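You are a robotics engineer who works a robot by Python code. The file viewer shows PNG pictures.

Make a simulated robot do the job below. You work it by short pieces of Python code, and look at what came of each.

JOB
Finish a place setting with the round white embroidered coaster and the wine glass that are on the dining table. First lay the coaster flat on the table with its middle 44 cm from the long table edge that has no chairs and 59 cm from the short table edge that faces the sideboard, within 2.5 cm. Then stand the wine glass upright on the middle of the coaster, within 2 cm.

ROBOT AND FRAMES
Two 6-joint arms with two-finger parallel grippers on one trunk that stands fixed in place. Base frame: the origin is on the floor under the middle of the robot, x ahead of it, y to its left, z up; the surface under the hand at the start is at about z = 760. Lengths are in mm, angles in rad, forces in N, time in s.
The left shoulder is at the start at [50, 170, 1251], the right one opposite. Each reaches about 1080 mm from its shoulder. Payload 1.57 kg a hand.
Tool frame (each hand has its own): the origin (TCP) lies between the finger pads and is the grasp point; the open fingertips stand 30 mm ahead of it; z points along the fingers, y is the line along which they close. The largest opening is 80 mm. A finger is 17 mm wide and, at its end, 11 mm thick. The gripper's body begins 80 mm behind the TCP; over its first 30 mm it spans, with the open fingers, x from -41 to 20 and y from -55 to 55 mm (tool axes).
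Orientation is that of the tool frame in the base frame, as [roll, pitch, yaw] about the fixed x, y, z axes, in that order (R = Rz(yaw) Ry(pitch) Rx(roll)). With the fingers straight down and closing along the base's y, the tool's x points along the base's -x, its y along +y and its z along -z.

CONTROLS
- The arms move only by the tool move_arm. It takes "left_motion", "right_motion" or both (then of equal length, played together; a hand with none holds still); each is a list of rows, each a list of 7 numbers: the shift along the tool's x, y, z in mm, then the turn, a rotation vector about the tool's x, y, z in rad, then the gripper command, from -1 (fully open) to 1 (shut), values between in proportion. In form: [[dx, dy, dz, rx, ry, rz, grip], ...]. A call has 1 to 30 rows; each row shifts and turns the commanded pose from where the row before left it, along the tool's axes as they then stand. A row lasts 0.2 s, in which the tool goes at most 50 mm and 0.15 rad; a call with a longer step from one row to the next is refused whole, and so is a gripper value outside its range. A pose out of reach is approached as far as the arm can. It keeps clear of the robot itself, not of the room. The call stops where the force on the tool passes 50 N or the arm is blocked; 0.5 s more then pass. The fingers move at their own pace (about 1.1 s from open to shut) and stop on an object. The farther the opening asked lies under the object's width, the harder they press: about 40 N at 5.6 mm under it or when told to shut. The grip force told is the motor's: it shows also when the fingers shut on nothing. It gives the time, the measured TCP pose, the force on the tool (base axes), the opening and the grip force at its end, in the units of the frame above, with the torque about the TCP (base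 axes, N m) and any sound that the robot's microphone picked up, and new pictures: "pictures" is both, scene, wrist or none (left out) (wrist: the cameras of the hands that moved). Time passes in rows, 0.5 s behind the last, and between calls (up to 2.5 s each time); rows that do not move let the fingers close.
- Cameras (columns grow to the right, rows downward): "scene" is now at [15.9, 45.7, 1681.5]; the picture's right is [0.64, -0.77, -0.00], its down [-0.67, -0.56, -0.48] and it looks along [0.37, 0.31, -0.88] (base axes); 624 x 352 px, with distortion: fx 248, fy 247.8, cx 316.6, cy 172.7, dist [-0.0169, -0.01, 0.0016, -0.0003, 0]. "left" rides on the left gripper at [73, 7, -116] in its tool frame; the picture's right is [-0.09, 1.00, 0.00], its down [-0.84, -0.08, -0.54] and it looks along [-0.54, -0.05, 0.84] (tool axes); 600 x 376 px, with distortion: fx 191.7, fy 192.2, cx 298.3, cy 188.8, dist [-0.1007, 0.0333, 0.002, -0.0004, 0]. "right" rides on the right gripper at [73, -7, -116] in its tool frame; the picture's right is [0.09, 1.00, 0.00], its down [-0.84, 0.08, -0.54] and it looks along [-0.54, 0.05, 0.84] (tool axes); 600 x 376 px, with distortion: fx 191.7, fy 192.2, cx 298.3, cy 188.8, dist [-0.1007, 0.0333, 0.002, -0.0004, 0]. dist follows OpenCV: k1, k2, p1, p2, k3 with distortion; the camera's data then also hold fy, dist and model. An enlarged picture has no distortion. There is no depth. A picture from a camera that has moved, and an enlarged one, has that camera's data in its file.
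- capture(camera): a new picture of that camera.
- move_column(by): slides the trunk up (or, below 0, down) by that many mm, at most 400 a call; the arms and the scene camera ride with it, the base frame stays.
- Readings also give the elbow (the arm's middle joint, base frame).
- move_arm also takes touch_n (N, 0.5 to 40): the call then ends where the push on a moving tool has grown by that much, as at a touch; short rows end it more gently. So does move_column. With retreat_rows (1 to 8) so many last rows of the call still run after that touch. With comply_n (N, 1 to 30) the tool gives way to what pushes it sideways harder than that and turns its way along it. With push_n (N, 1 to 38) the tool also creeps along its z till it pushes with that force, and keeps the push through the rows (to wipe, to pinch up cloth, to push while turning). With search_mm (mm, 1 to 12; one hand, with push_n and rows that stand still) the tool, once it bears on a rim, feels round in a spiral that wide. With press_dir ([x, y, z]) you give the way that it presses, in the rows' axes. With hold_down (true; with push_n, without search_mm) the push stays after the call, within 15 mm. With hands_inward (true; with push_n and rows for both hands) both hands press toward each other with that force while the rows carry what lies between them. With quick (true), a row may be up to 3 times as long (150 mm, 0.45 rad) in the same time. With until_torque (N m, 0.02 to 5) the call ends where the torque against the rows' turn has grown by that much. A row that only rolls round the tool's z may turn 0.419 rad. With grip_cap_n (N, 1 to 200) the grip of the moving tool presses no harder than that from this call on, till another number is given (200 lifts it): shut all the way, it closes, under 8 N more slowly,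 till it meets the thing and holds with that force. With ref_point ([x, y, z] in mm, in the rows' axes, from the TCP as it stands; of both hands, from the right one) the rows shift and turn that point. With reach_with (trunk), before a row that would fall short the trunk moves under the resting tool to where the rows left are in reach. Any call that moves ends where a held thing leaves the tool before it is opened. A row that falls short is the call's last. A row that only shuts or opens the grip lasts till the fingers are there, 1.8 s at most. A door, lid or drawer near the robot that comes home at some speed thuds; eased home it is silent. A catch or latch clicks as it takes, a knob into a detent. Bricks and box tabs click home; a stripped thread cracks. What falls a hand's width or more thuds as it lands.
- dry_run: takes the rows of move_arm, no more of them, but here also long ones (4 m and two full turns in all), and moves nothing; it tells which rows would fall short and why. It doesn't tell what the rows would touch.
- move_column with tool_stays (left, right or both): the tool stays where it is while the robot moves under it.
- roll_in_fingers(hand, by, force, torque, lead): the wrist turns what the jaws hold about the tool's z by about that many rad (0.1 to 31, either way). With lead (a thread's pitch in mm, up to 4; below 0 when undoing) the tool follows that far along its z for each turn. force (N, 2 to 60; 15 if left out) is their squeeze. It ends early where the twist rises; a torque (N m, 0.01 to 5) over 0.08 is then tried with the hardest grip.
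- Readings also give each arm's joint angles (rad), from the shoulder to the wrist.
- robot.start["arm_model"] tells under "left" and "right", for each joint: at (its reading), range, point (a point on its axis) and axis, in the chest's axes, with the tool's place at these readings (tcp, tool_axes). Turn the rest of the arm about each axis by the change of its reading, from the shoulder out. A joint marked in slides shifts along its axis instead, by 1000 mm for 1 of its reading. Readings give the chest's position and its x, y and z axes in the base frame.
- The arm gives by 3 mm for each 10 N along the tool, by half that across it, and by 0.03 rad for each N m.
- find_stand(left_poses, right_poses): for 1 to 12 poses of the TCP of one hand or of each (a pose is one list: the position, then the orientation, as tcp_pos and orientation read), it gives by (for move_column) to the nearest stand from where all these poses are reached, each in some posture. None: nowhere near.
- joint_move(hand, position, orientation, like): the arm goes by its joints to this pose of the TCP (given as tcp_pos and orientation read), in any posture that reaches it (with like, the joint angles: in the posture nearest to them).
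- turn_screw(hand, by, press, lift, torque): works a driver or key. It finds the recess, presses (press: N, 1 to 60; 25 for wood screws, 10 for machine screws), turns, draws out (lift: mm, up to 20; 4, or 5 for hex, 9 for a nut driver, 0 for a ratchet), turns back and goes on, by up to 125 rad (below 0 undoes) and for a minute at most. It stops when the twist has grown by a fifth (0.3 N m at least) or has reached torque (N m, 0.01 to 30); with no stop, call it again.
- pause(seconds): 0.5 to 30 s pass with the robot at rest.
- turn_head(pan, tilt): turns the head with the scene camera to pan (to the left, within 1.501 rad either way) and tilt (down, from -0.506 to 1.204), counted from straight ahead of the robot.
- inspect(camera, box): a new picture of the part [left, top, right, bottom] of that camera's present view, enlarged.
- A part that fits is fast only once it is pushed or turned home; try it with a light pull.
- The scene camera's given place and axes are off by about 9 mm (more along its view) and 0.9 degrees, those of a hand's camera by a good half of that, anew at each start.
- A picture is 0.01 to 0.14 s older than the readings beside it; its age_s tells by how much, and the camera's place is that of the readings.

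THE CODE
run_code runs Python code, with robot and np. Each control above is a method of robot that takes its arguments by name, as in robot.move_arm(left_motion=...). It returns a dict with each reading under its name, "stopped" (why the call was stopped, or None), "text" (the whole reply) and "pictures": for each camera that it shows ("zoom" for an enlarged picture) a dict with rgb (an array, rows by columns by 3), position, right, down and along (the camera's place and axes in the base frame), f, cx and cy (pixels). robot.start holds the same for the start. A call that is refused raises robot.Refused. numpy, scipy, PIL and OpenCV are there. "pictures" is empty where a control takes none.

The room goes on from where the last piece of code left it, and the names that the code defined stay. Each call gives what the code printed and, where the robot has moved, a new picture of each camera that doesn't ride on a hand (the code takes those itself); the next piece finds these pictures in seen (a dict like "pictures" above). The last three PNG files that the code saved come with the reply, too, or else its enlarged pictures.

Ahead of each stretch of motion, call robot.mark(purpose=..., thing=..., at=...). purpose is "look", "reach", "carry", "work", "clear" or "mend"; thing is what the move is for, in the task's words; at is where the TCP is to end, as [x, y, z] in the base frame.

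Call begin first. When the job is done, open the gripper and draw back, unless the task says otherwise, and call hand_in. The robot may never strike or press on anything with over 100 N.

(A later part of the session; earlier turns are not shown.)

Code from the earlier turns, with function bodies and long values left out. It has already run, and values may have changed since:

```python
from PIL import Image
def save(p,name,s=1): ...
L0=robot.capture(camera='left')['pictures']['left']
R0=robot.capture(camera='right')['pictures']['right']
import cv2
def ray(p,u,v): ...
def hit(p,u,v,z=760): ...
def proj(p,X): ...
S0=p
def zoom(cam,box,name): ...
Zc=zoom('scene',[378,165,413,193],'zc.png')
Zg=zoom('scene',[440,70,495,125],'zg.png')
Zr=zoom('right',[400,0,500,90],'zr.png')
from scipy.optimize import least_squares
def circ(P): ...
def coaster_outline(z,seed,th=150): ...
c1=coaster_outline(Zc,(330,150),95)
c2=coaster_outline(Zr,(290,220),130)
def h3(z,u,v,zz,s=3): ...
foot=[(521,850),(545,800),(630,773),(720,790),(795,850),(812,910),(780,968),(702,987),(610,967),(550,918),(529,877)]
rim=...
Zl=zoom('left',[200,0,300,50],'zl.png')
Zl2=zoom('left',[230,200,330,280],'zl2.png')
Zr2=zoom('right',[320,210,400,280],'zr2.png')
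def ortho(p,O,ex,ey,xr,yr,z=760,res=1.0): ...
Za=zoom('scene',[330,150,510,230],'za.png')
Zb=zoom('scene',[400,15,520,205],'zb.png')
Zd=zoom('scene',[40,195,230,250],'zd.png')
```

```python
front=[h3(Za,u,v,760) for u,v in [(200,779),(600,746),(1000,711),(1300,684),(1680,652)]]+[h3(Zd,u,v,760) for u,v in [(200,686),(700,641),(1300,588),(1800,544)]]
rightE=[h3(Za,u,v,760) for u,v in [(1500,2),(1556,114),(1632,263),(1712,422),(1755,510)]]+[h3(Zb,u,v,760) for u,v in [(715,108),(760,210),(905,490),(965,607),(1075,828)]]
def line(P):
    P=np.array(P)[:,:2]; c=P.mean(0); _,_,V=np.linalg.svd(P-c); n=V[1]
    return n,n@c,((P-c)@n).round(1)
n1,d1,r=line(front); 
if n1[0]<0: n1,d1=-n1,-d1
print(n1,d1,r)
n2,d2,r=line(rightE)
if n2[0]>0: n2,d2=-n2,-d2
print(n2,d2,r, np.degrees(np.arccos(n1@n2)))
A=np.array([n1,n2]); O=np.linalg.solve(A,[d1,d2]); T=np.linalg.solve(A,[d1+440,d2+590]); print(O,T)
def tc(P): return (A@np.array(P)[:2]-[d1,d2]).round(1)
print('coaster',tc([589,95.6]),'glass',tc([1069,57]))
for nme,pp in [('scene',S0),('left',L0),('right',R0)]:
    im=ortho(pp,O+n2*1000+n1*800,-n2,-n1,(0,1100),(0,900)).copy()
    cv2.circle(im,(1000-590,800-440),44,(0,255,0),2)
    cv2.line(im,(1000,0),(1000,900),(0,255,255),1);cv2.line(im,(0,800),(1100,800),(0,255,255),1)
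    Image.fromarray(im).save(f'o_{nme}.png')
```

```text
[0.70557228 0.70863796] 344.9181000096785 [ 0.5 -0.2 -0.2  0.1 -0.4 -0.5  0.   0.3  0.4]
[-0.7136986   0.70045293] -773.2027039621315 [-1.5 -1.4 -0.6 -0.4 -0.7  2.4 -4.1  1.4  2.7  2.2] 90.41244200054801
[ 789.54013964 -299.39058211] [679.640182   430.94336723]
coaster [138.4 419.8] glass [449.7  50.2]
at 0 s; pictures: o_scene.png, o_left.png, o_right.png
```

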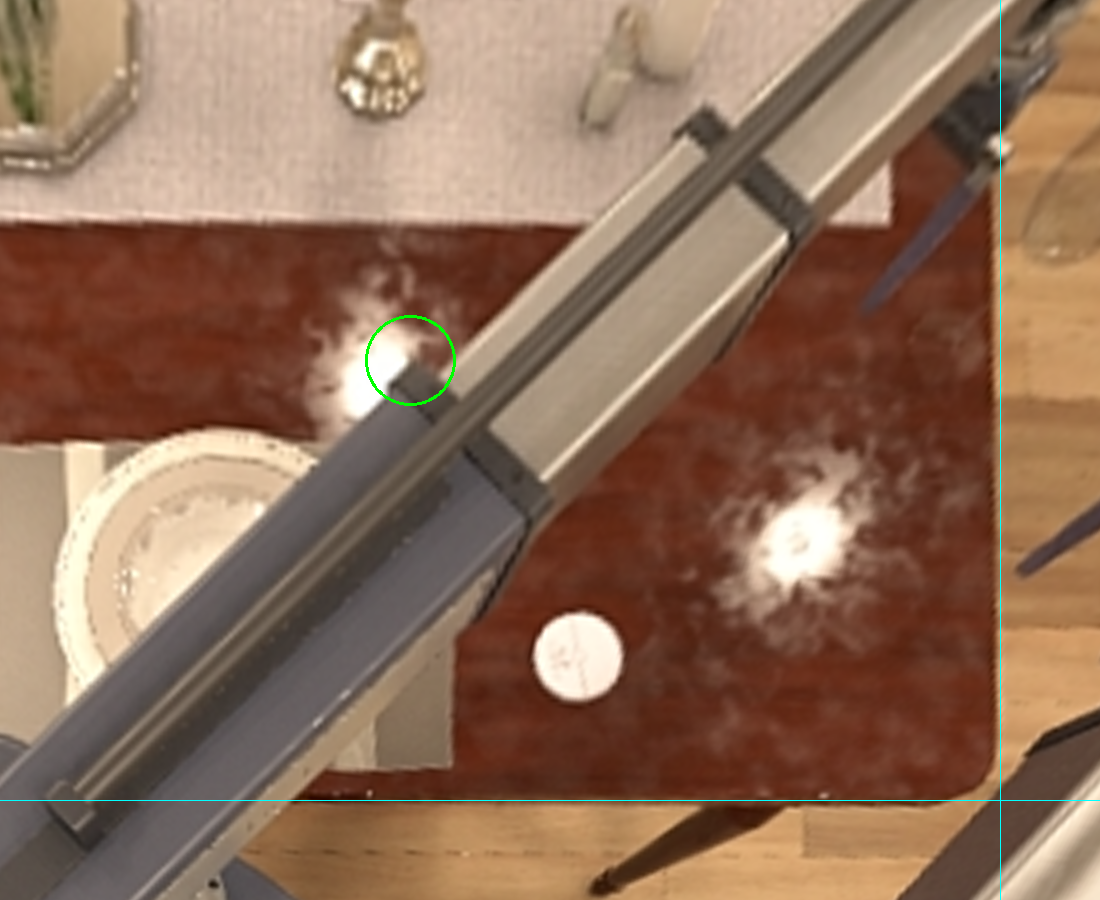

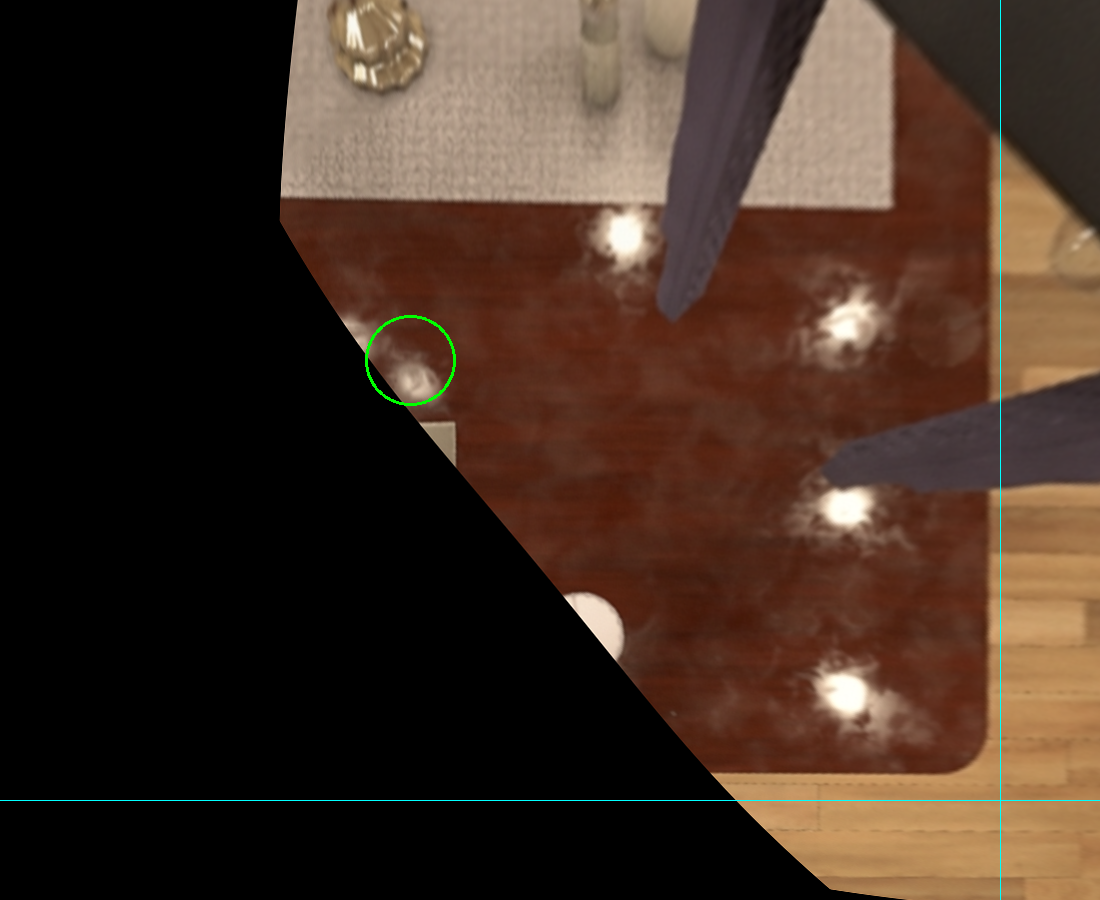

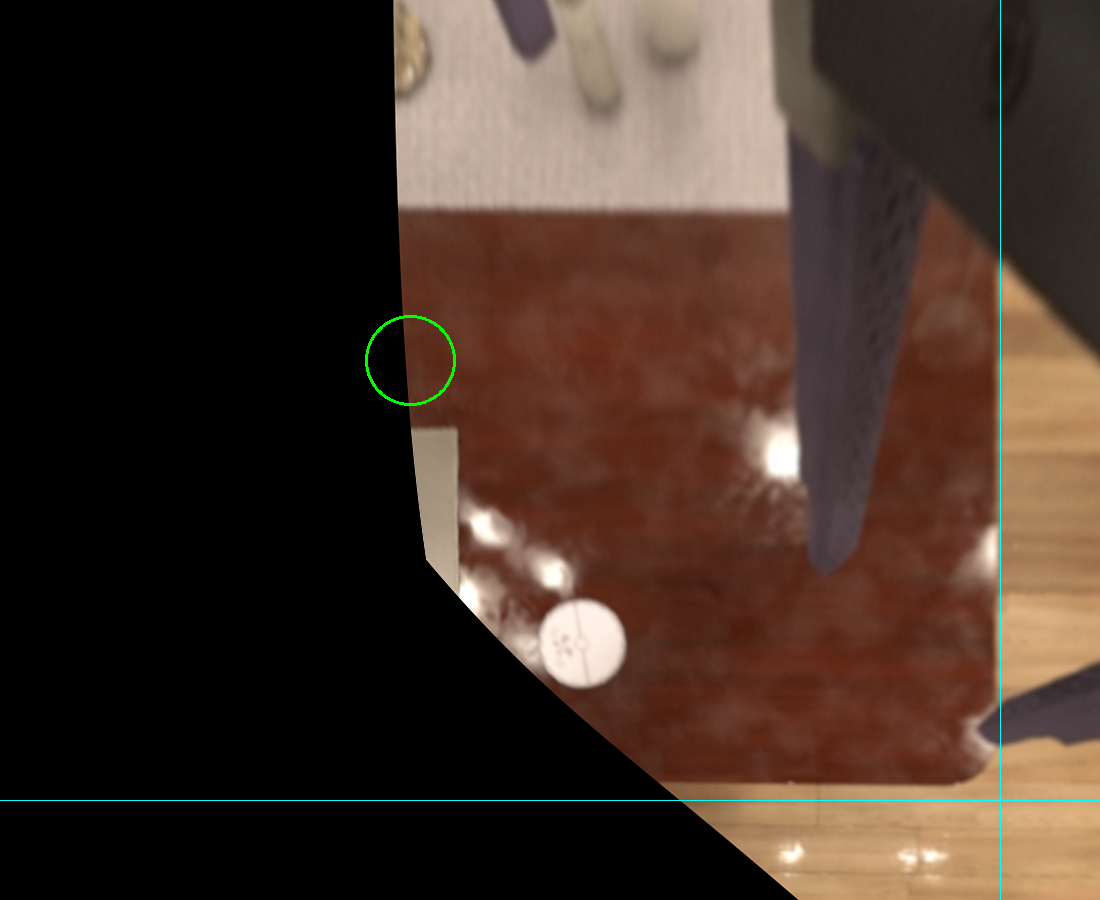

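```python
from scipy.spatial.transform import Rotation as Rot
def Rm(o): return Rot.from_euler('xyz',o).as_matrix()
st=robot.start
for h in ('left','right'):
    P=np.array(st[h+'_tcp_pos']); R=Rm(st[h+'_orientation'])
    for s in (-1,1):
        X=P+R@[0,s*45.5,30]
        print(h,s,X.round(1),(proj(Zg,X)*3+1).round(0),(proj(Za,X)*3+1).round(0),(proj(Zb,X)*3+1).round(0))
for rows in ([[0,0,30,0,0,0,-1]],[[0,0,60,0,0,0,-1]],[[0,0,240,0,0,0,-1]],[[195,-62,0,0,0,0,-1]]):
    print(robot.dry_run(left_motion=rows)['text']); print('--')
print(robot.find_stand(left_poses=[[600,108,792,3.1416,0,3.1416]])['text'])
Zf=zoom('scene',[480,120,540,180],'zf.png'); save(Zf,'zf.png',2)
```

```text
left -1 [794.7 125.  999.4] [[326. 710.]] [[1091. -333.]] [[791. 521.]]
left 1 [794.8 216.  999.4] [[-82. 495.]] [[ 866. -452.]] [[673. 459.]]
right -1 [ 736.2 -186.9 1000. ] [[1824. 1774.]] [[1919.  256.]] [[1224.  829.]]
right 1 [ 736.4  -95.9 1000. ] [[1307. 1492.]] [[1633.   99.]] [[1074.  747.]]
left hand would fall short: row 1 (row 1: the arm can't take that pose from this posture; short by 29.0 mm and 0.0 rad; no clear posture reaches the last pose from here; with reach_with the robot looks for a place from which the rows are in reach)
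--
left hand would fall short: row 1 (row 1: the arm can't take that pose from this posture; short by 59.0 mm and 0.0 rad; no clear posture reaches the last pose from here; with reach_with the robot looks for a place from which the rows are in reach)
--
left hand would fall short: row 1 (row 1: the arm can't take that pose from this posture; short by 239.0 mm and 0.0 rad; no clear posture reaches the last pose from here; with reach_with the robot looks for a place from which the rows are in reach)
--
every row is in reach
--
by: None
zf.png (350, 624, 3) {'position': array([  15.9,   45.7, 1681.5]), 'right': array([ 6.423e-01, -7.664e-01, -5.000e-04]), 'down': array([-0.6738, -0.5644, -0.4769]), 'along': array([ 0.3652,  0.3067, -0.879 ]), 'f': 1409.1, 'cx': -808.1, 'cy': 309.1, 'age_s': 0.024}
at 0 s; pictures: scene, zf.png
```

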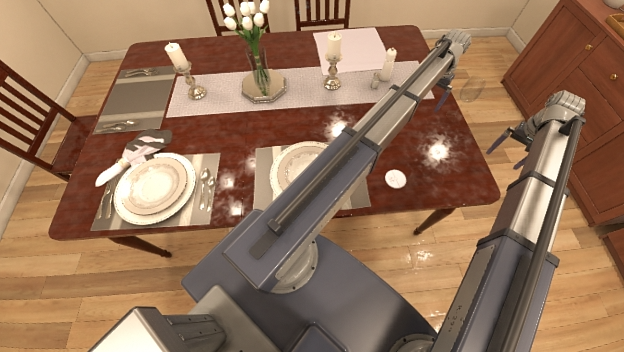

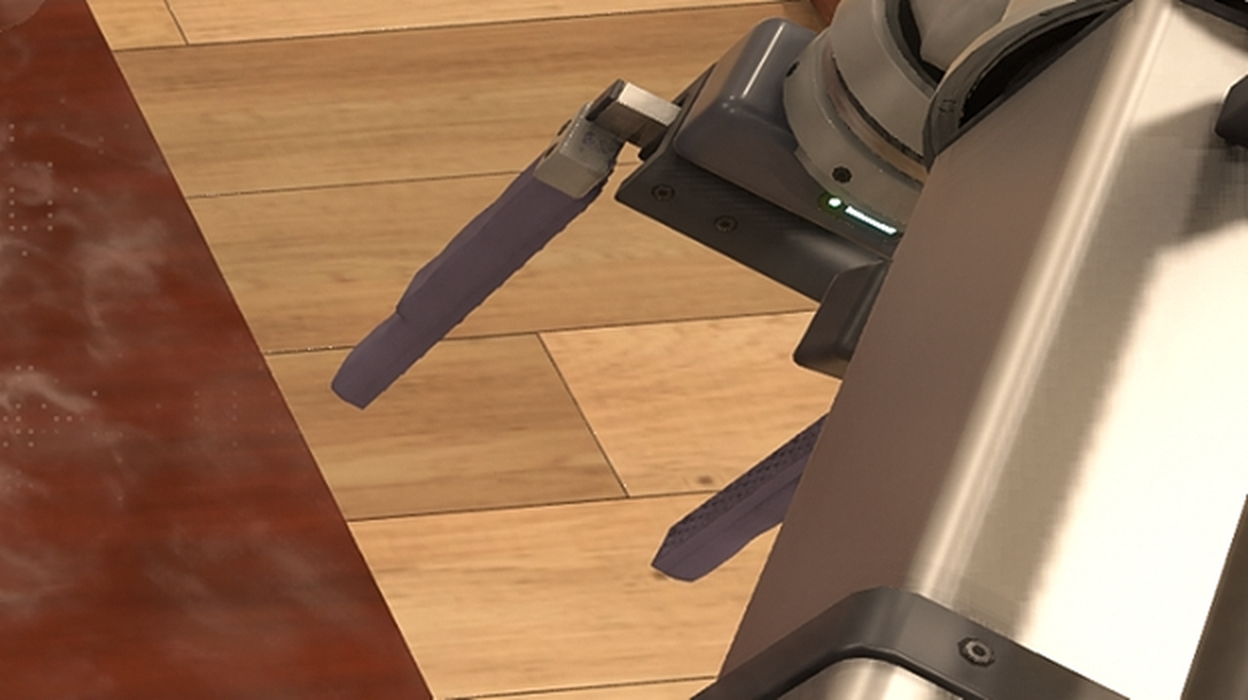

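```python
def tool(az,tilt,roll=0):
    # az: heading of the fingers, tilt: from straight down, roll about tool z
    return Rot.from_euler('z',az).as_matrix()@Rot.from_euler('y',-tilt).as_matrix()@np.diag([-1,1,-1.])@Rot.from_euler('z',roll).as_matrix()
def eul(R): return Rot.from_matrix(R).as_euler('xyz').tolist()
for z in (1029.4,1000,950,900,850,820,800,792,790):
    print(z,robot.find_stand(left_poses=[[600,108,z,3.1416,0,3.1416]])['text'])
for tl in (55,60,65,70,75,80):
    print(tl,robot.find_stand(left_poses=[[1070,70,815,*eul(tool(-0.1,np.radians(tl)))]])['text'])
Zl3=zoom('left',[370,0,440,44],'zl3.png'); Zr3=zoom('right',[520,60,600,120],'zr3.png')
Zl4=zoom('left',[85,20,225,200],'zl4.png'); save(Zl4,'zl4.png',2)
```

```text
1029.4 by: 0.0
1000 by: None
950 by: None
900 by: None
850 by: None
820 by: None
800 by: None
792 by: None
790 by: None
55 by: None
60 by: None
65 by: None
70 by: None
75 by: None
80 by: None
zl3.png (377, 600, 3) {'position': array([ 721.1,  177.7, 1145.3]), 'right': array([9.090e-02, 9.958e-01, 1.000e-04]), 'down': array([ 0.8371, -0.0765,  0.5416]), 'along': array([ 0.5394, -0.0491, -0.8407]), 'f': 1414.6, 'cx': -552.0, 'cy': 1517.2, 'age_s': 0.045}
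zr3.png (377, 600, 3) {'position': array([ 665.1, -148.4, 1143.8]), 'right': array([-0.0913,  0.9959, -0.001 ]), 'down': array([0.8373, 0.0772, 0.5412]), 'along': array([ 0.5391,  0.0485, -0.8409]), 'f': 1071.4, 'cx': -1233.9, 'cy': 776.6, 'age_s': 0.043}
zl4.png (377, 600, 3) {'position': array([ 721.1,  177.7, 1145.3]), 'right': array([9.090e-02, 9.958e-01, 1.000e-04]), 'down': array([ 0.8371, -0.0765,  0.5416]), 'along': array([ 0.5394, -0.0491, -0.8407]), 'f': 370.1, 'cx': 594.5, 'cy': 354.2, 'age_s': 0.045}
at 0 s; pictures: scene, zl3.png, zr3.png, zl4.png
```

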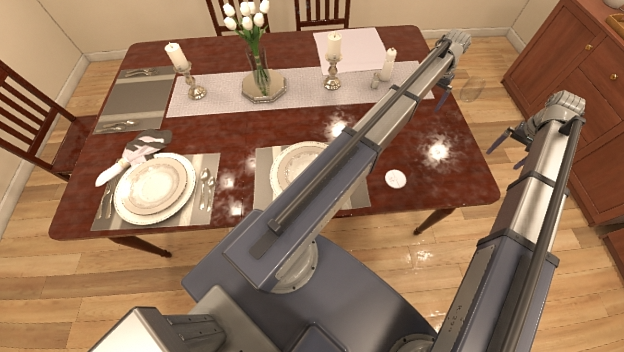

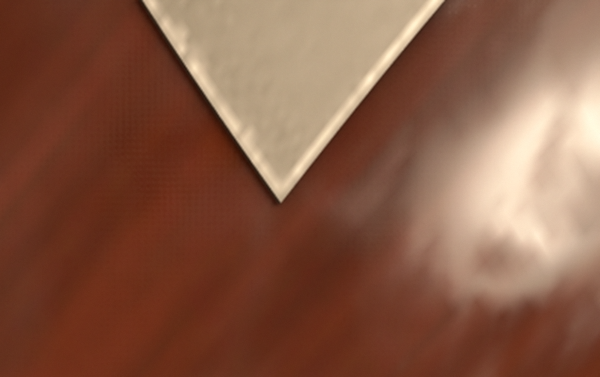

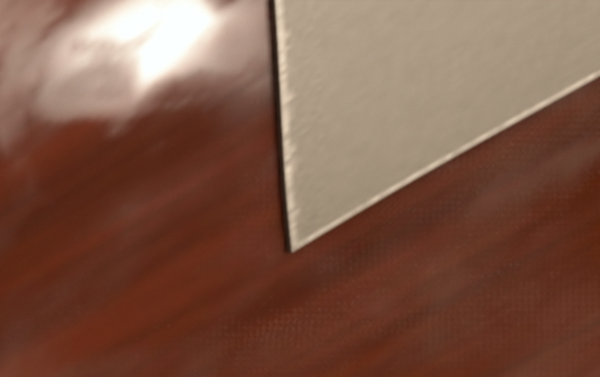

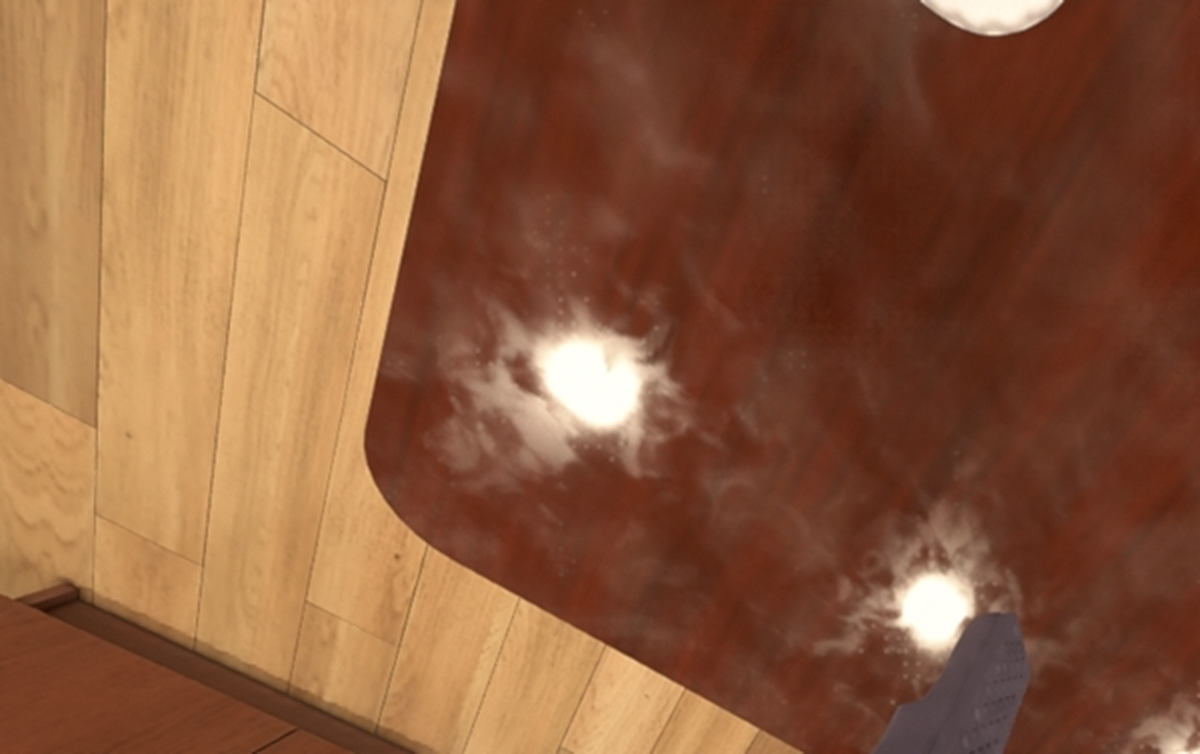

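```python
Zr4=zoom('right',[190,0,380,230],'zr4.png'); save(Zr4,'zr4.png',2)
save(Zl2,'zl2.png',2); save(Zr2,'zr2.png',2)
for z in (979.4,929.4,829.4,779.4):
    print(z,robot.find_stand(left_poses=[[600,108,z,3.1416,0,3.1416]])['text'])
```

```text
zr4.png (377, 600, 3) {'position': array([ 665.1, -148.4, 1143.8]), 'right': array([-0.0913,  0.9959, -0.001 ]), 'down': array([0.8373, 0.0772, 0.5412]), 'along': array([ 0.5391,  0.0485, -0.8409]), 'f': 291.4, 'cx': 321.7, 'cy': 312.1, 'age_s': 0.043}
979.4 by: None
929.4 by: -100.0
829.4 by: -200.0
779.4 by: None
at 0 s; pictures: scene, zr4.png, zl2.png, zr2.png
```

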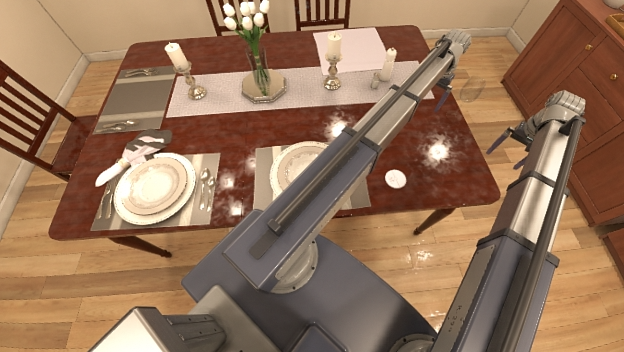

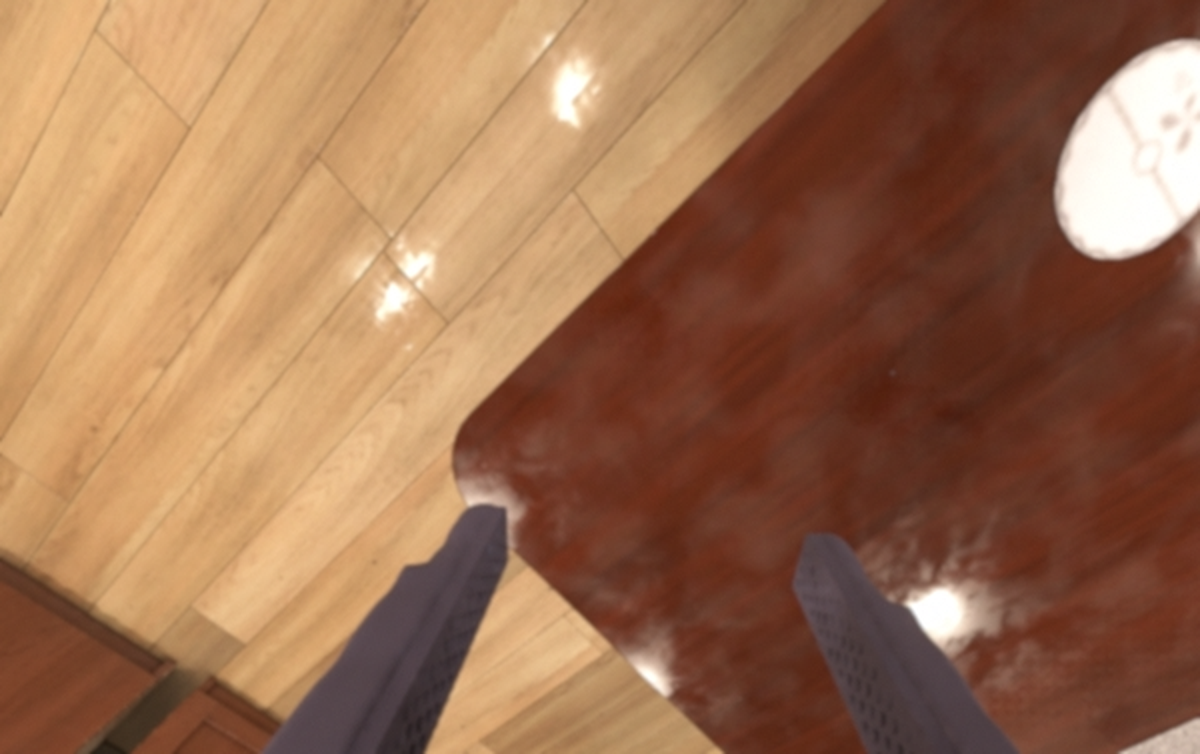

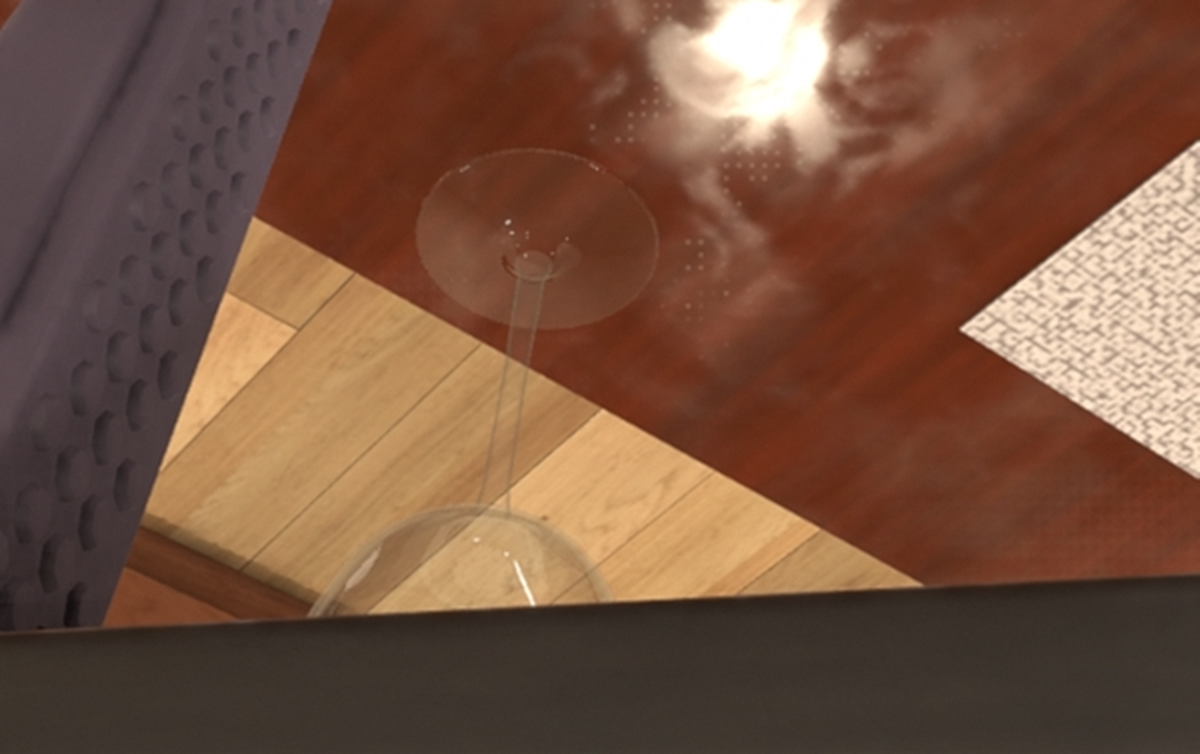

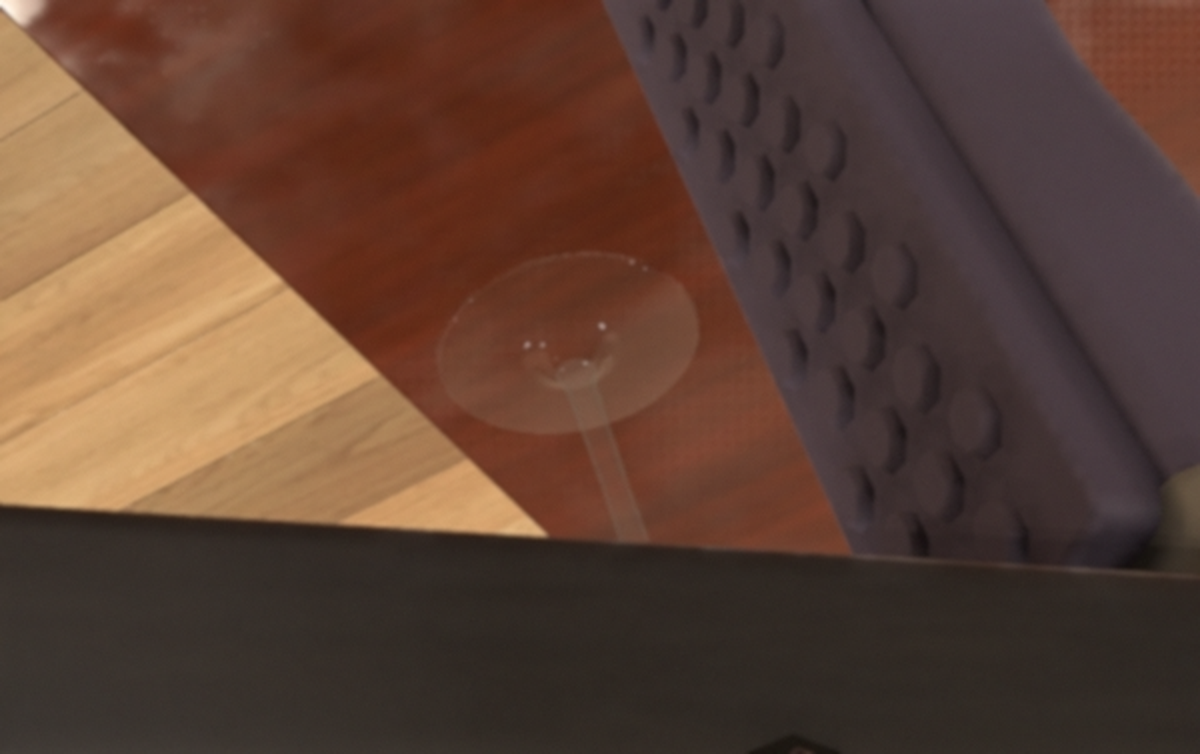

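```python
def corr(p,e):
    # e: 3 shift + 3 rot, in the camera's own axes
    B=np.stack([p['right'],p['down'],p['along']],1); U,_,V=np.linalg.svd(B); B=U@V
    B2=B@Rot.from_rotvec(e[3:6]).as_matrix()
    q=dict(p); q['position']=np.array(p['position'])+B@e[:3]; q['right'],q['down'],q['along']=B2.T
    return q
def sc(pts,s): return (np.array(pts,float).reshape(-1,2)+.5)/s-.5
def hits(p,uv,z):
    uv=np.array(uv,float).reshape(-1,1,2); f=p['f']; K=np.array([[f,0,p['cx']],[0,p.get('fy',f),p['cy']],[0,0,1.]])
    d=p.get('dist',None); d=np.zeros(5) if d is None else np.array(d,float)
    q=cv2.undistortPointsIter(uv,K,d,None,None,(3,100,1e-9))[:,0]
    r=q[:,:1]*p['right']+q[:,1:]*p['down']+p['along']; o=np.array(p['position'])
    return o+r*((z-o[2])/r[:,2:])
c3=coaster_outline(Zl,(300,80),110); c3=c3[c3[:,1]>3]
c2b=c2[(c2[:,0]<370)|(c2[:,1]>200)]
c2b=c2b[(c2b[:,0]<420)]
# observations: (camera key, picture, kind, name, points)
OBS=[('s',Zc,'circ','co',c1[::40]),('r',Zr,'circ','co',c2b[::25]),('l',Zl,'circ','co',c3[::30]),
('s',Zg,'circ','ft',sc(foot,3)),
('l',Zl2,'circ','ft',sc([(416,232),(432,188),(470,163),(530,149),(598,168),(645,205),(659,245),(638,293),(590,321),(545,328),(470,310),(430,275)],2)),
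('r',Zr2,'circ','ft',sc([(437,358),(455,315),(500,275),(580,251),(645,267),(685,295),(698,330),(680,375),(620,418),(550,434),(490,425),(450,398)],2)),
('s',Zg,'pt','run',sc([(307,553)],3)),('l',Zl2,'pt','run',sc([(961,329)],2)),
('l',Zl3,'pt','mat',sc([(281,201)],1)),('r',Zr3,'pt','mat',sc([(291,250)],1)),
('s',Za,'e1','',sc([(200,779),(600,746),(1000,711),(1300,684),(1680,652)],3)),('s',Zd,'e1','',sc([(200,686),(700,641),(1300,588),(1800,544)],3)),
('s',Za,'e2','',sc([(1500,2),(1556,114),(1632,263),(1712,422)],3)),('s',Zg,'e2','',sc([(620,425),(698,583),(809,795),(917,1020)],3)),('s',Zb,'e2','',sc([(715,108)],3)),
('l',Zl4,'e1','',sc([(456,2),(420,178),(390,322),(371,410)],2)),('l',Zl4,'e2','',sc([(430,545),(520,596),(606,644),(686,688),(800,752)],2)),
('l',Zl2,'e2','',sc([(255,216),(354,272),(601,409),(815,526),(922,584)],2)),
('r',Zr4,'e1','',sc([(886,2),(750,135),(623,260),(480,403)],2)),('r',Zr4,'e2','',sc([(520,555),(610,645),(722,752)],2)),
('r',Zr2,'e2','',sc([(80,88),(190,191),(285,283),(382,375),(467,457),(548,535)],2)),
('s',Zg,'known',[794.7,125,999.4],sc([(314,800)],3)),('s',Zf,'known',[736.4,-95.9,1000],sc([(349,392)],2)),('s',Zf,'known',[736.2,-186.9,1000],sc([(677,566)],2)),
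]
names=['s','l','r']
def unpack(x):
    E={k:x[6*i:6*i+6] for i,k in enumerate(names)}
    return E,dict(zt=x[18],th=x[19],d1=x[20],d2=x[21],co=x[22:25],ft=x[25:28],run=x[28:30],mat=x[30:32])
DZ=dict(co=2.5,ft=2,run=1,mat=2)
def res(x):
    E,W=unpack(x); r=[]
    for k in names:
        s=1 if k=='s' else .55
        r+=list(E[k][:3]/(np.array([4.5,4.5,7])*s))+list(E[k][3:]/(np.radians(.55)*s))
    r.append((W['zt']-760)/4)
    m1=np.array([np.cos(W['th']),np.sin(W['th'])]); m2=np.array([-m1[1],m1[0]])
    for k,p,kind,nm,pts in OBS:
        q=corr(p,E[k])
        if kind=='circ': r+=list((np.linalg.norm(hits(q,pts,W['zt']+DZ[nm])[:,:2]-W[nm][:2],axis=1)-W[nm][2])/1.0)
        elif kind=='pt': r+=list((hits(q,pts,W['zt']+DZ[nm])[0,:2]-W[nm])/0.7)
        elif kind=='e1': r+=list((hits(q,pts,W['zt'])[:,:2]@m1-W['d1'])/1.2)
        elif kind=='e2': r+=list((hits(q,pts,W['zt'])[:,:2]@m2-W['d2'])/1.2)
        elif kind=='known': r+=list((hits(q,pts,nm[2])[0,:2]-nm[:2])/2.0)
    return np.array(r)
x0=np.r_[np.zeros(18),760,np.pi/4,360,-770,600,108,44,1080,70,37,1130,200,660,345]
sol=least_squares(res,x0,loss='soft_l1',x_scale=np.r_[[1,1,1,.002,.002,.002]*3,1,.002,[1]*12])
E,W=unpack(sol.x); print({k:(v[:3].round(1),np.degrees(v[3:]).round(2)) for k,v in E.items()}); print(W, np.std(sol.fun),np.abs(sol.fun).max())
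C=np.linalg.inv(sol.jac.T@sol.jac); print(np.sqrt(np.diag(C))[18:].round(2))
n1=np.array([np.cos(W['th']),np.sin(W['th'])]); n2=np.array([-n1[1],n1[0]]); d1,d2=W['d1'],W['d2']; A=np.array([n1,n2])
def bt(a,b): return np.linalg.solve(A,[d1+a,d2+b])
print('T',bt(440,590),'co',tc(W['co']),'ft',tc(W['ft']),'mat',tc(W['mat']),'run',tc(W['run']))
```

```text
{'s': (array([  5.7, -12. ,  -1.6]), array([ 0.49, -0.4 ,  0.41])), 'l': (array([-0.2,  2.1, -5.9]), array([-0.24, -0.43, -0.19])), 'r': (array([-1.5,  6. , -1.3]), array([0.21, 0.05, 0.11]))}
{'zt': np.float64(759.7083323562549), 'th': np.float64(0.7815573758388985), 'd1': np.float64(366.0297677647795), 'd2': np.float64(-768.6803454921451), 'co': array([604.56963708, 107.8887302 ,  43.98600154]), 'ft': array([1090.31192706,   67.63891957,   37.05545785]), 'run': array([1139.42240894,  195.23491991]), 'mat': array([667.67381732, 349.90133576])} 0.576169527507185 2.6611471955189816
[2.92 0.   2.86 3.7  2.37 1.47 0.29 3.83 1.99 0.29 4.17 2.4  2.84 2.59]
T [697.99384365 440.92544337] co [139.1 419.4] ft [455.5  48.7] mat [354.4 546.7] run [580.3 104.7]
at 0 s; pictures: none, as the robot has not moved
```

```python
Sg=corr(Zg,E['s']); Sa=corr(Za,E['s']); Sb=corr(Zb,E['s']); S0c=corr(S0,E['s'])
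G=W['ft'][:2].copy()
for zz in (965,970,975,980): print('rim',zz,circ(hits(Sg,sc(rim,3),zz)))
# silhouette points -> for each height the distance of ray from the axis
sil=[(960,185),(900,262),(840,335),(795,400),(775,470),(783,535),(812,582),(860,610),(940,627),(1010,615),(1080,577),(1140,520),(1200,420),(1250,335)]
zs=np.arange(845,980,8.)
D=np.array([np.linalg.norm(hits(Sg,sc(sil,3),z)[:,:2]-G,axis=1) for z in zs])
print([(int(z-760),round(d.min(),1)) for z,d in zip(zs,D)])
Lg=corr(Zl2,E['l'])
sil2=[(310,612),(345,562),(400,520),(465,505),(530,517),(580,555),(608,598)]
D=np.array([np.linalg.norm(hits(Lg,sc(sil2,2),z)[:,:2]-G,axis=1) for z in zs])
print([(int(z-760),round(d.min(),1)) for z,d in zip(zs,D)])
for u,v in [(516,282),(543,282),(505,380),(526,380),(484,502),(510,505)]:
    zz=np.arange(760,900,.5); d=[np.linalg.norm(hits(Lg,sc([(u,v)],2),z)[0,:2]-G) for z in zz]; print('stem',zz[np.argmin(d)]-760,round(min(d),1))
for u,v in [(770,630),(548,845),(1000,720),(1150,850)]:
    X=hits(S0c,sc([(u,v)],3),1141)[0]; print('chest',X.round(0),tc(X))
for z in (1290,1300,1310,1320): print(z,hits(Sb,sc([(305,630),(497,745)],3),z).round(0).tolist())
for y in (115,120,125):
    for uv in [(530,100),(408,352)]:
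        r=ray(Sa,*sc([uv],3)[0]); o=Sa['position']; print(y,(o+r*(y-o[1])/r[1]).round(0),end=' ')
    print()
Zh=zoom('scene',[495,95,560,160],'zh.png'); save(Zh,'zh.png',2)
Shc=corr(Zh,E['s']); P=np.array(st['right_tcp_pos']); R=Rm(st['right_orientation'])
for q in [(73,-7,-116),(73,20,-116),(90,20,-116),(90,20,-140),(20,55,-80),(-41,55,-80),(-41,55,-110)]: print(q,(proj(Shc,P+R@q)*2).round(0))
```

```text
rim 965 (array([1104.7,   67.6,   34.6]), np.float64(0.59))
rim 970 (array([1097.2,   67.5,   34.3]), np.float64(0.58))
rim 975 (array([1089.8,   67.3,   34.1]), np.float64(0.58))
rim 980 (array([1082.3,   67.2,   33.9]), np.float64(0.57))
[(85, np.float64(16.5)), (93, np.float64(6.3)), (101, np.float64(4.1)), (109, np.float64(14.3)), (117, np.float64(24.5)), (125, np.float64(32.4)), (133, np.float64(35.8)), (141, np.float64(38.5)), (149, np.float64(39.4)), (157, np.float64(38.7)), (165, np.float64(38.0)), (173, np.float64(38.8)), (181, np.float64(36.0)), (189, np.float64(35.9)), (197, np.float64(36.3)), (205, np.float64(33.9)), (213, np.float64(34.6))]
[(85, np.float64(19.3)), (93, np.float64(10.2)), (101, np.float64(7.6)), (109, np.float64(15.3)), (117, np.float64(25.0)), (125, np.float64(31.6)), (133, np.float64(35.8)), (141, np.float64(38.9)), (149, np.float64(42.6)), (157, np.float64(49.1)), (165, np.float64(57.4)), (173, np.float64(66.8)), (181, np.float64(77.0)), (189, np.float64(87.7)), (197, np.float64(98.7)), (205, np.float64(110.0)), (213, np.float64(121.4))]
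stem 19.0 4.2
stem 17.5 3.6
stem 56.0 2.4
stem 55.0 3.3
stem 97.0 2.3
stem 97.0 4.5
chest [  91.  291. 1141.] [-96.2 911.5]
chest [-115.  296. 1141.] [-239.5 1059.7]
chest [ 150.  110. 1141.] [-181.6  741.3]
chest [ 146.  -22. 1141.] [-277.8  650.7]
1290 [[315.0, 215.0, 1290.0], [316.0, 130.0, 1290.0]]
1300 [[308.0, 211.0, 1300.0], [309.0, 128.0, 1300.0]]
1310 [[301.0, 207.0, 1310.0], [302.0, 126.0, 1310.0]]
1320 [[293.0, 203.0, 1320.0], [295.0, 124.0, 1320.0]]
115 [ 266.  115. 1358.] 115 [ 252.  115. 1297.] 
120 [ 284.  120. 1334.] 120 [ 268.  120. 1268.] 
125 [ 302.  125. 1309.] 125 [ 285.  125. 1239.] 
zh.png (350, 624, 3) {'position': array([  15.9,   45.7, 1681.5]), 'right': array([ 6.423e-01, -7.664e-01, -5.000e-04]), 'down': array([-0.6738, -0.5644, -0.4769]), 'along': array([ 0.3652,  0.3067, -0.879 ]), 'f': 1278.5, 'cx': -803.8, 'cy': 417.4, 'age_s': 0.024}
(73, -7, -116) [[622. 605.]]
(73, 20, -116) [[512. 550.]]
(90, 20, -116) [[489. 592.]]
(90, 20, -140) [[558. 537.]]
(20, 55, -80) [[355. 439.]]
(-41, 55, -80) [[431. 309.]]
(-41, 55, -110) [[505. 237.]]
at 0 s; pictures: zh.png
```

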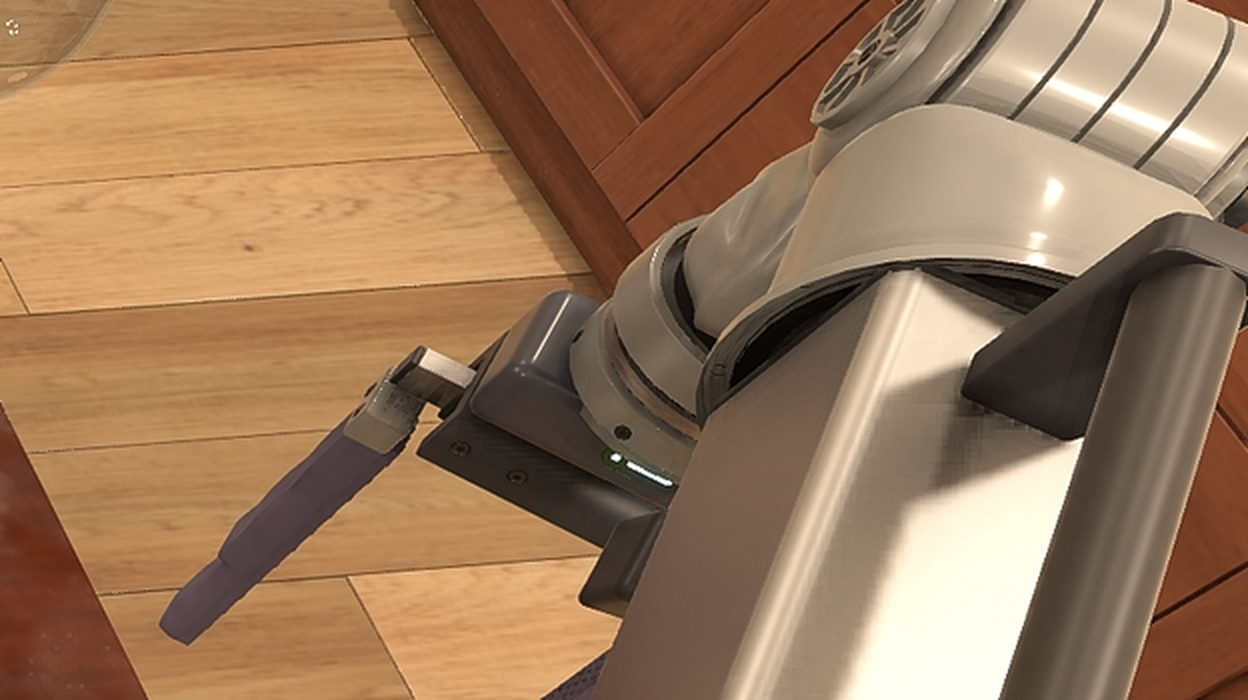

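```python
cur=dict(robot.start)
def pose(h,r=None):
    r=r or cur; return np.array(r[h+'_tcp_pos'],float),Rm(r[h+'_orientation'])
def rows_from(P0,R0,poses):
    rows=[]; P,R=np.array(P0,float),R0
    for Pn,Rn,g in poses:
        rows.append([*map(float,R.T@(np.array(Pn)-P)),*map(float,Rot.from_matrix(R.T@Rn).as_rotvec()),float(g)]); P,R=np.array(Pn,float),Rn
    return rows
def ease(n): return (1-np.cos(np.pi*np.arange(1,n+1)/n))/2
def show(r,h='left'):
    global cur; cur=r
    print('stopped',r['stopped'],'t',r['t']); 
    for k in ('tcp_pos','orientation','ft_force','ft_torque','opening','finger_force','joint angles'): print(h,k,r[h+'_'+k])
    print('chest',r['chest position'],r['chest axes'][0])
CO=W['co'][:2].copy()
PL,RL=pose('left'); PR,RR=pose('right')
n=10
lp=[(PL+s*(np.array([*CO,PL[2]])-PL),RL,-1+1.5*min(1,s*1.3)) for s in ease(n)]
rp=[(PR+s*(np.array([468,-215,PR[2]])-PR),RR,-1) for s in ease(n)]
lr,rr=rows_from(PL,RL,lp),rows_from(PR,RR,rp)
print(robot.dry_run(left_motion=lr,right_motion=rr)['text'])
d=robot.dry_run(left_motion=lr,right_motion=rr)
if 'every row' in d['text']:
    robot.mark(purpose='reach',thing='coaster',at=[float(CO[0]),float(CO[1]),792])
    r=robot.move_arm(left_motion=lr,right_motion=rr,pictures='wrist'); show(r); print(r['right_tcp_pos'])
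    L1=r['pictures']['left']; save(L1,'l1.png',2); save(r['pictures']['right'],'r1.png',2)
```

```text
every row is in reach
stopped None t 1.9
left tcp_pos [753.0, 157.6, 1028.8]
left orientation [3.141, -0.003, 3.141]
left ft_force [-0.1, 0.2, 0.0]
left ft_torque [-0.03, 0.05, 0.0]
left opening 52.7
left finger_force 0.1
left joint angles [-0.017, 0.0, 0.136, 0.168, 0.0, -1.573, 0.017]
chest [0.3, -0.3, 1250.3] [1.0, 0.0, -0.0007]
[643.5, -166.7, 1029.5]
at 2 s; pictures: scene, l1.png, r1.png
```

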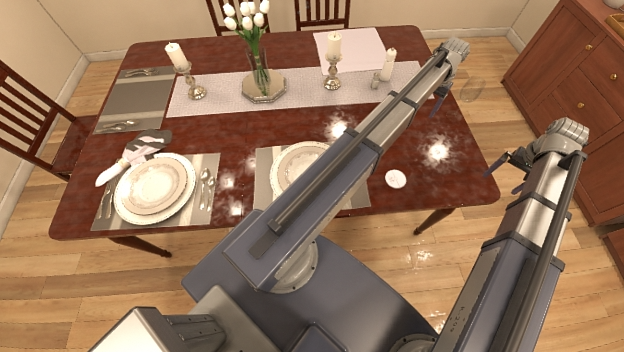

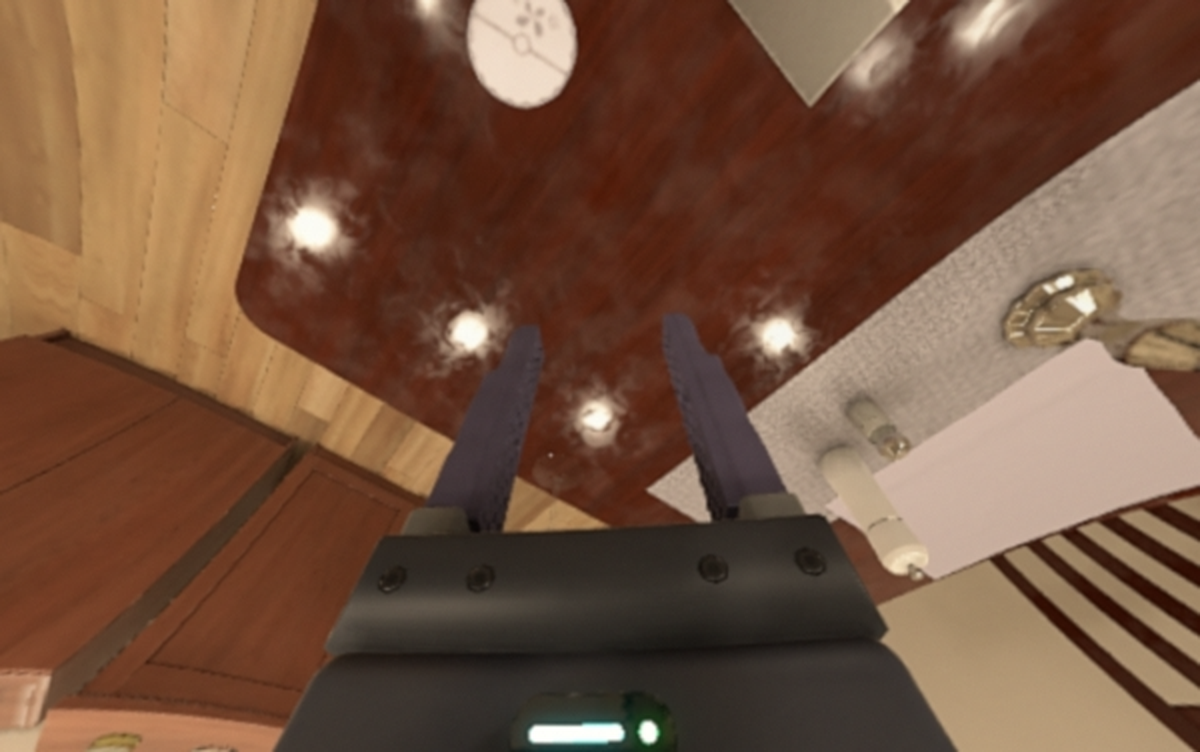

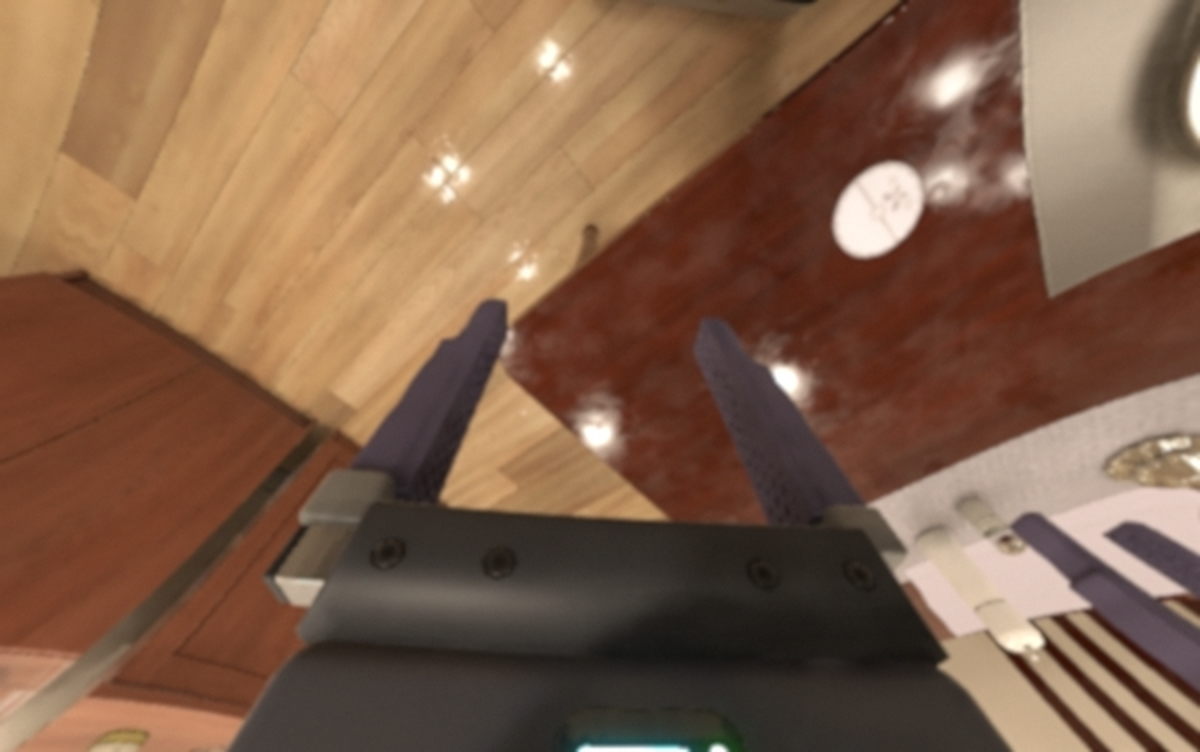

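```python
print(r['text']); print(np.round(lr,2)); print(np.round(rr,2))
```

```text
t: 1.9
left_tcp_pos: [753.0, 157.6, 1028.8]
left_orientation: [3.141, -0.003, 3.141]
left_ft_force: [-0.1, 0.2, 0.0]
left_ft_torque: [-0.03, 0.05, 0.0]
left_opening: 52.7
left_finger_force: 0.1
left_joint angles: [-0.017, 0.0, 0.136, 0.168, 0.0, -1.573, 0.017]
left_elbow: [652.1, 156.0, 1249.5]
left hand out of reach, approached as far as the arm can: row 4 (row 4: the arm can't take that pose from this posture; short by 29.0 mm and 0.0 rad)
right_tcp_pos: [643.5, -166.7, 1029.5]
right_orientation: [-3.141, 0.0, 3.14]
right_ft_force: [-0.6, -0.5, 0.8]
right_ft_torque: [-0.01, 0.02, 0.02]
right_opening: 79.9
right_finger_force: 0.1
right_joint angles: [-0.005, 0.0, 0.082, 0.112, 0.0, -1.573, 0.005]
right_elbow: [543.3, -165.2, 1251.7]
left joints allow a turn about the tool's z of: [2.967, -2.967]
right joints allow a turn about the tool's z of: [0.0, 0.0]
trunk travel left (down, up): [-756.0, 214.0]
chest position: [0.3, -0.3, 1250.3]
chest axes: [[1.0, 0.0, -0.0007], [0.0, 1.0, 0.0], [0.0007, 0.0, 1.0]]
head pan, tilt: [0.698, 1.073]
[[ 4.650e+00 -1.530e+00  0.000e+00  0.000e+00  0.000e+00  0.000e+00
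  -9.500e-01]
 [ 1.351e+01 -4.450e+00  1.000e-02  0.000e+00  0.000e+00  0.000e+00
  -8.100e-01]
 [ 2.104e+01 -6.940e+00  2.000e-02  0.000e+00  0.000e+00  0.000e+00
  -6.000e-01]
 [ 2.651e+01 -8.740e+00  2.000e-02  0.000e+00  0.000e+00  0.000e+00
  -3.300e-01]
 [ 2.939e+01 -9.690e+00  2.000e-02  0.000e+00  0.000e+00  0.000e+00
  -3.000e-02]
 [ 2.939e+01 -9.690e+00  2.000e-02  0.000e+00  0.000e+00  0.000e+00
   2.800e-01]
 [ 2.651e+01 -8.740e+00  2.000e-02  0.000e+00  0.000e+00  0.000e+00
   5.000e-01]
 [ 2.104e+01 -6.940e+00  2.000e-02  0.000e+00  0.000e+00  0.000e+00
   5.000e-01]
 [ 1.351e+01 -4.450e+00  1.000e-02  0.000e+00  0.000e+00  0.000e+00
   5.000e-01]
 [ 4.650e+00 -1.530e+00  0.000e+00  0.000e+00  0.000e+00  0.000e+00
   5.000e-01]]
[[ 6.560e+00 -1.810e+00  0.000e+00  0.000e+00  0.000e+00  0.000e+00
  -1.000e+00]
 [ 1.905e+01 -5.260e+00  0.000e+00  0.000e+00  0.000e+00  0.000e+00
  -1.000e+00]
 [ 2.967e+01 -8.190e+00  0.000e+00  0.000e+00  0.000e+00  0.000e+00
  -1.000e+00]
 [ 3.738e+01 -1.032e+01  1.000e-02  0.000e+00  0.000e+00  0.000e+00
  -1.000e+00]
 [ 4.144e+01 -1.144e+01  1.000e-02  0.000e+00  0.000e+00  0.000e+00
  -1.000e+00]
 [ 4.144e+01 -1.144e+01  1.000e-02  0.000e+00  0.000e+00  0.000e+00
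  -1.000e+00]
 [ 3.738e+01 -1.032e+01  1.000e-02  0.000e+00  0.000e+00  0.000e+00
  -1.000e+00]
 [ 2.967e+01 -8.190e+00  0.000e+00  0.000e+00  0.000e+00  0.000e+00
  -1.000e+00]
 [ 1.905e+01 -5.260e+00  0.000e+00  0.000e+00  0.000e+00  0.000e+00
  -1.000e+00]
 [ 6.560e+00 -1.810e+00  0.000e+00  0.000e+00  0.000e+00  0.000e+00
  -1.000e+00]]
at 2 s; pictures: none, as the robot has not moved
```

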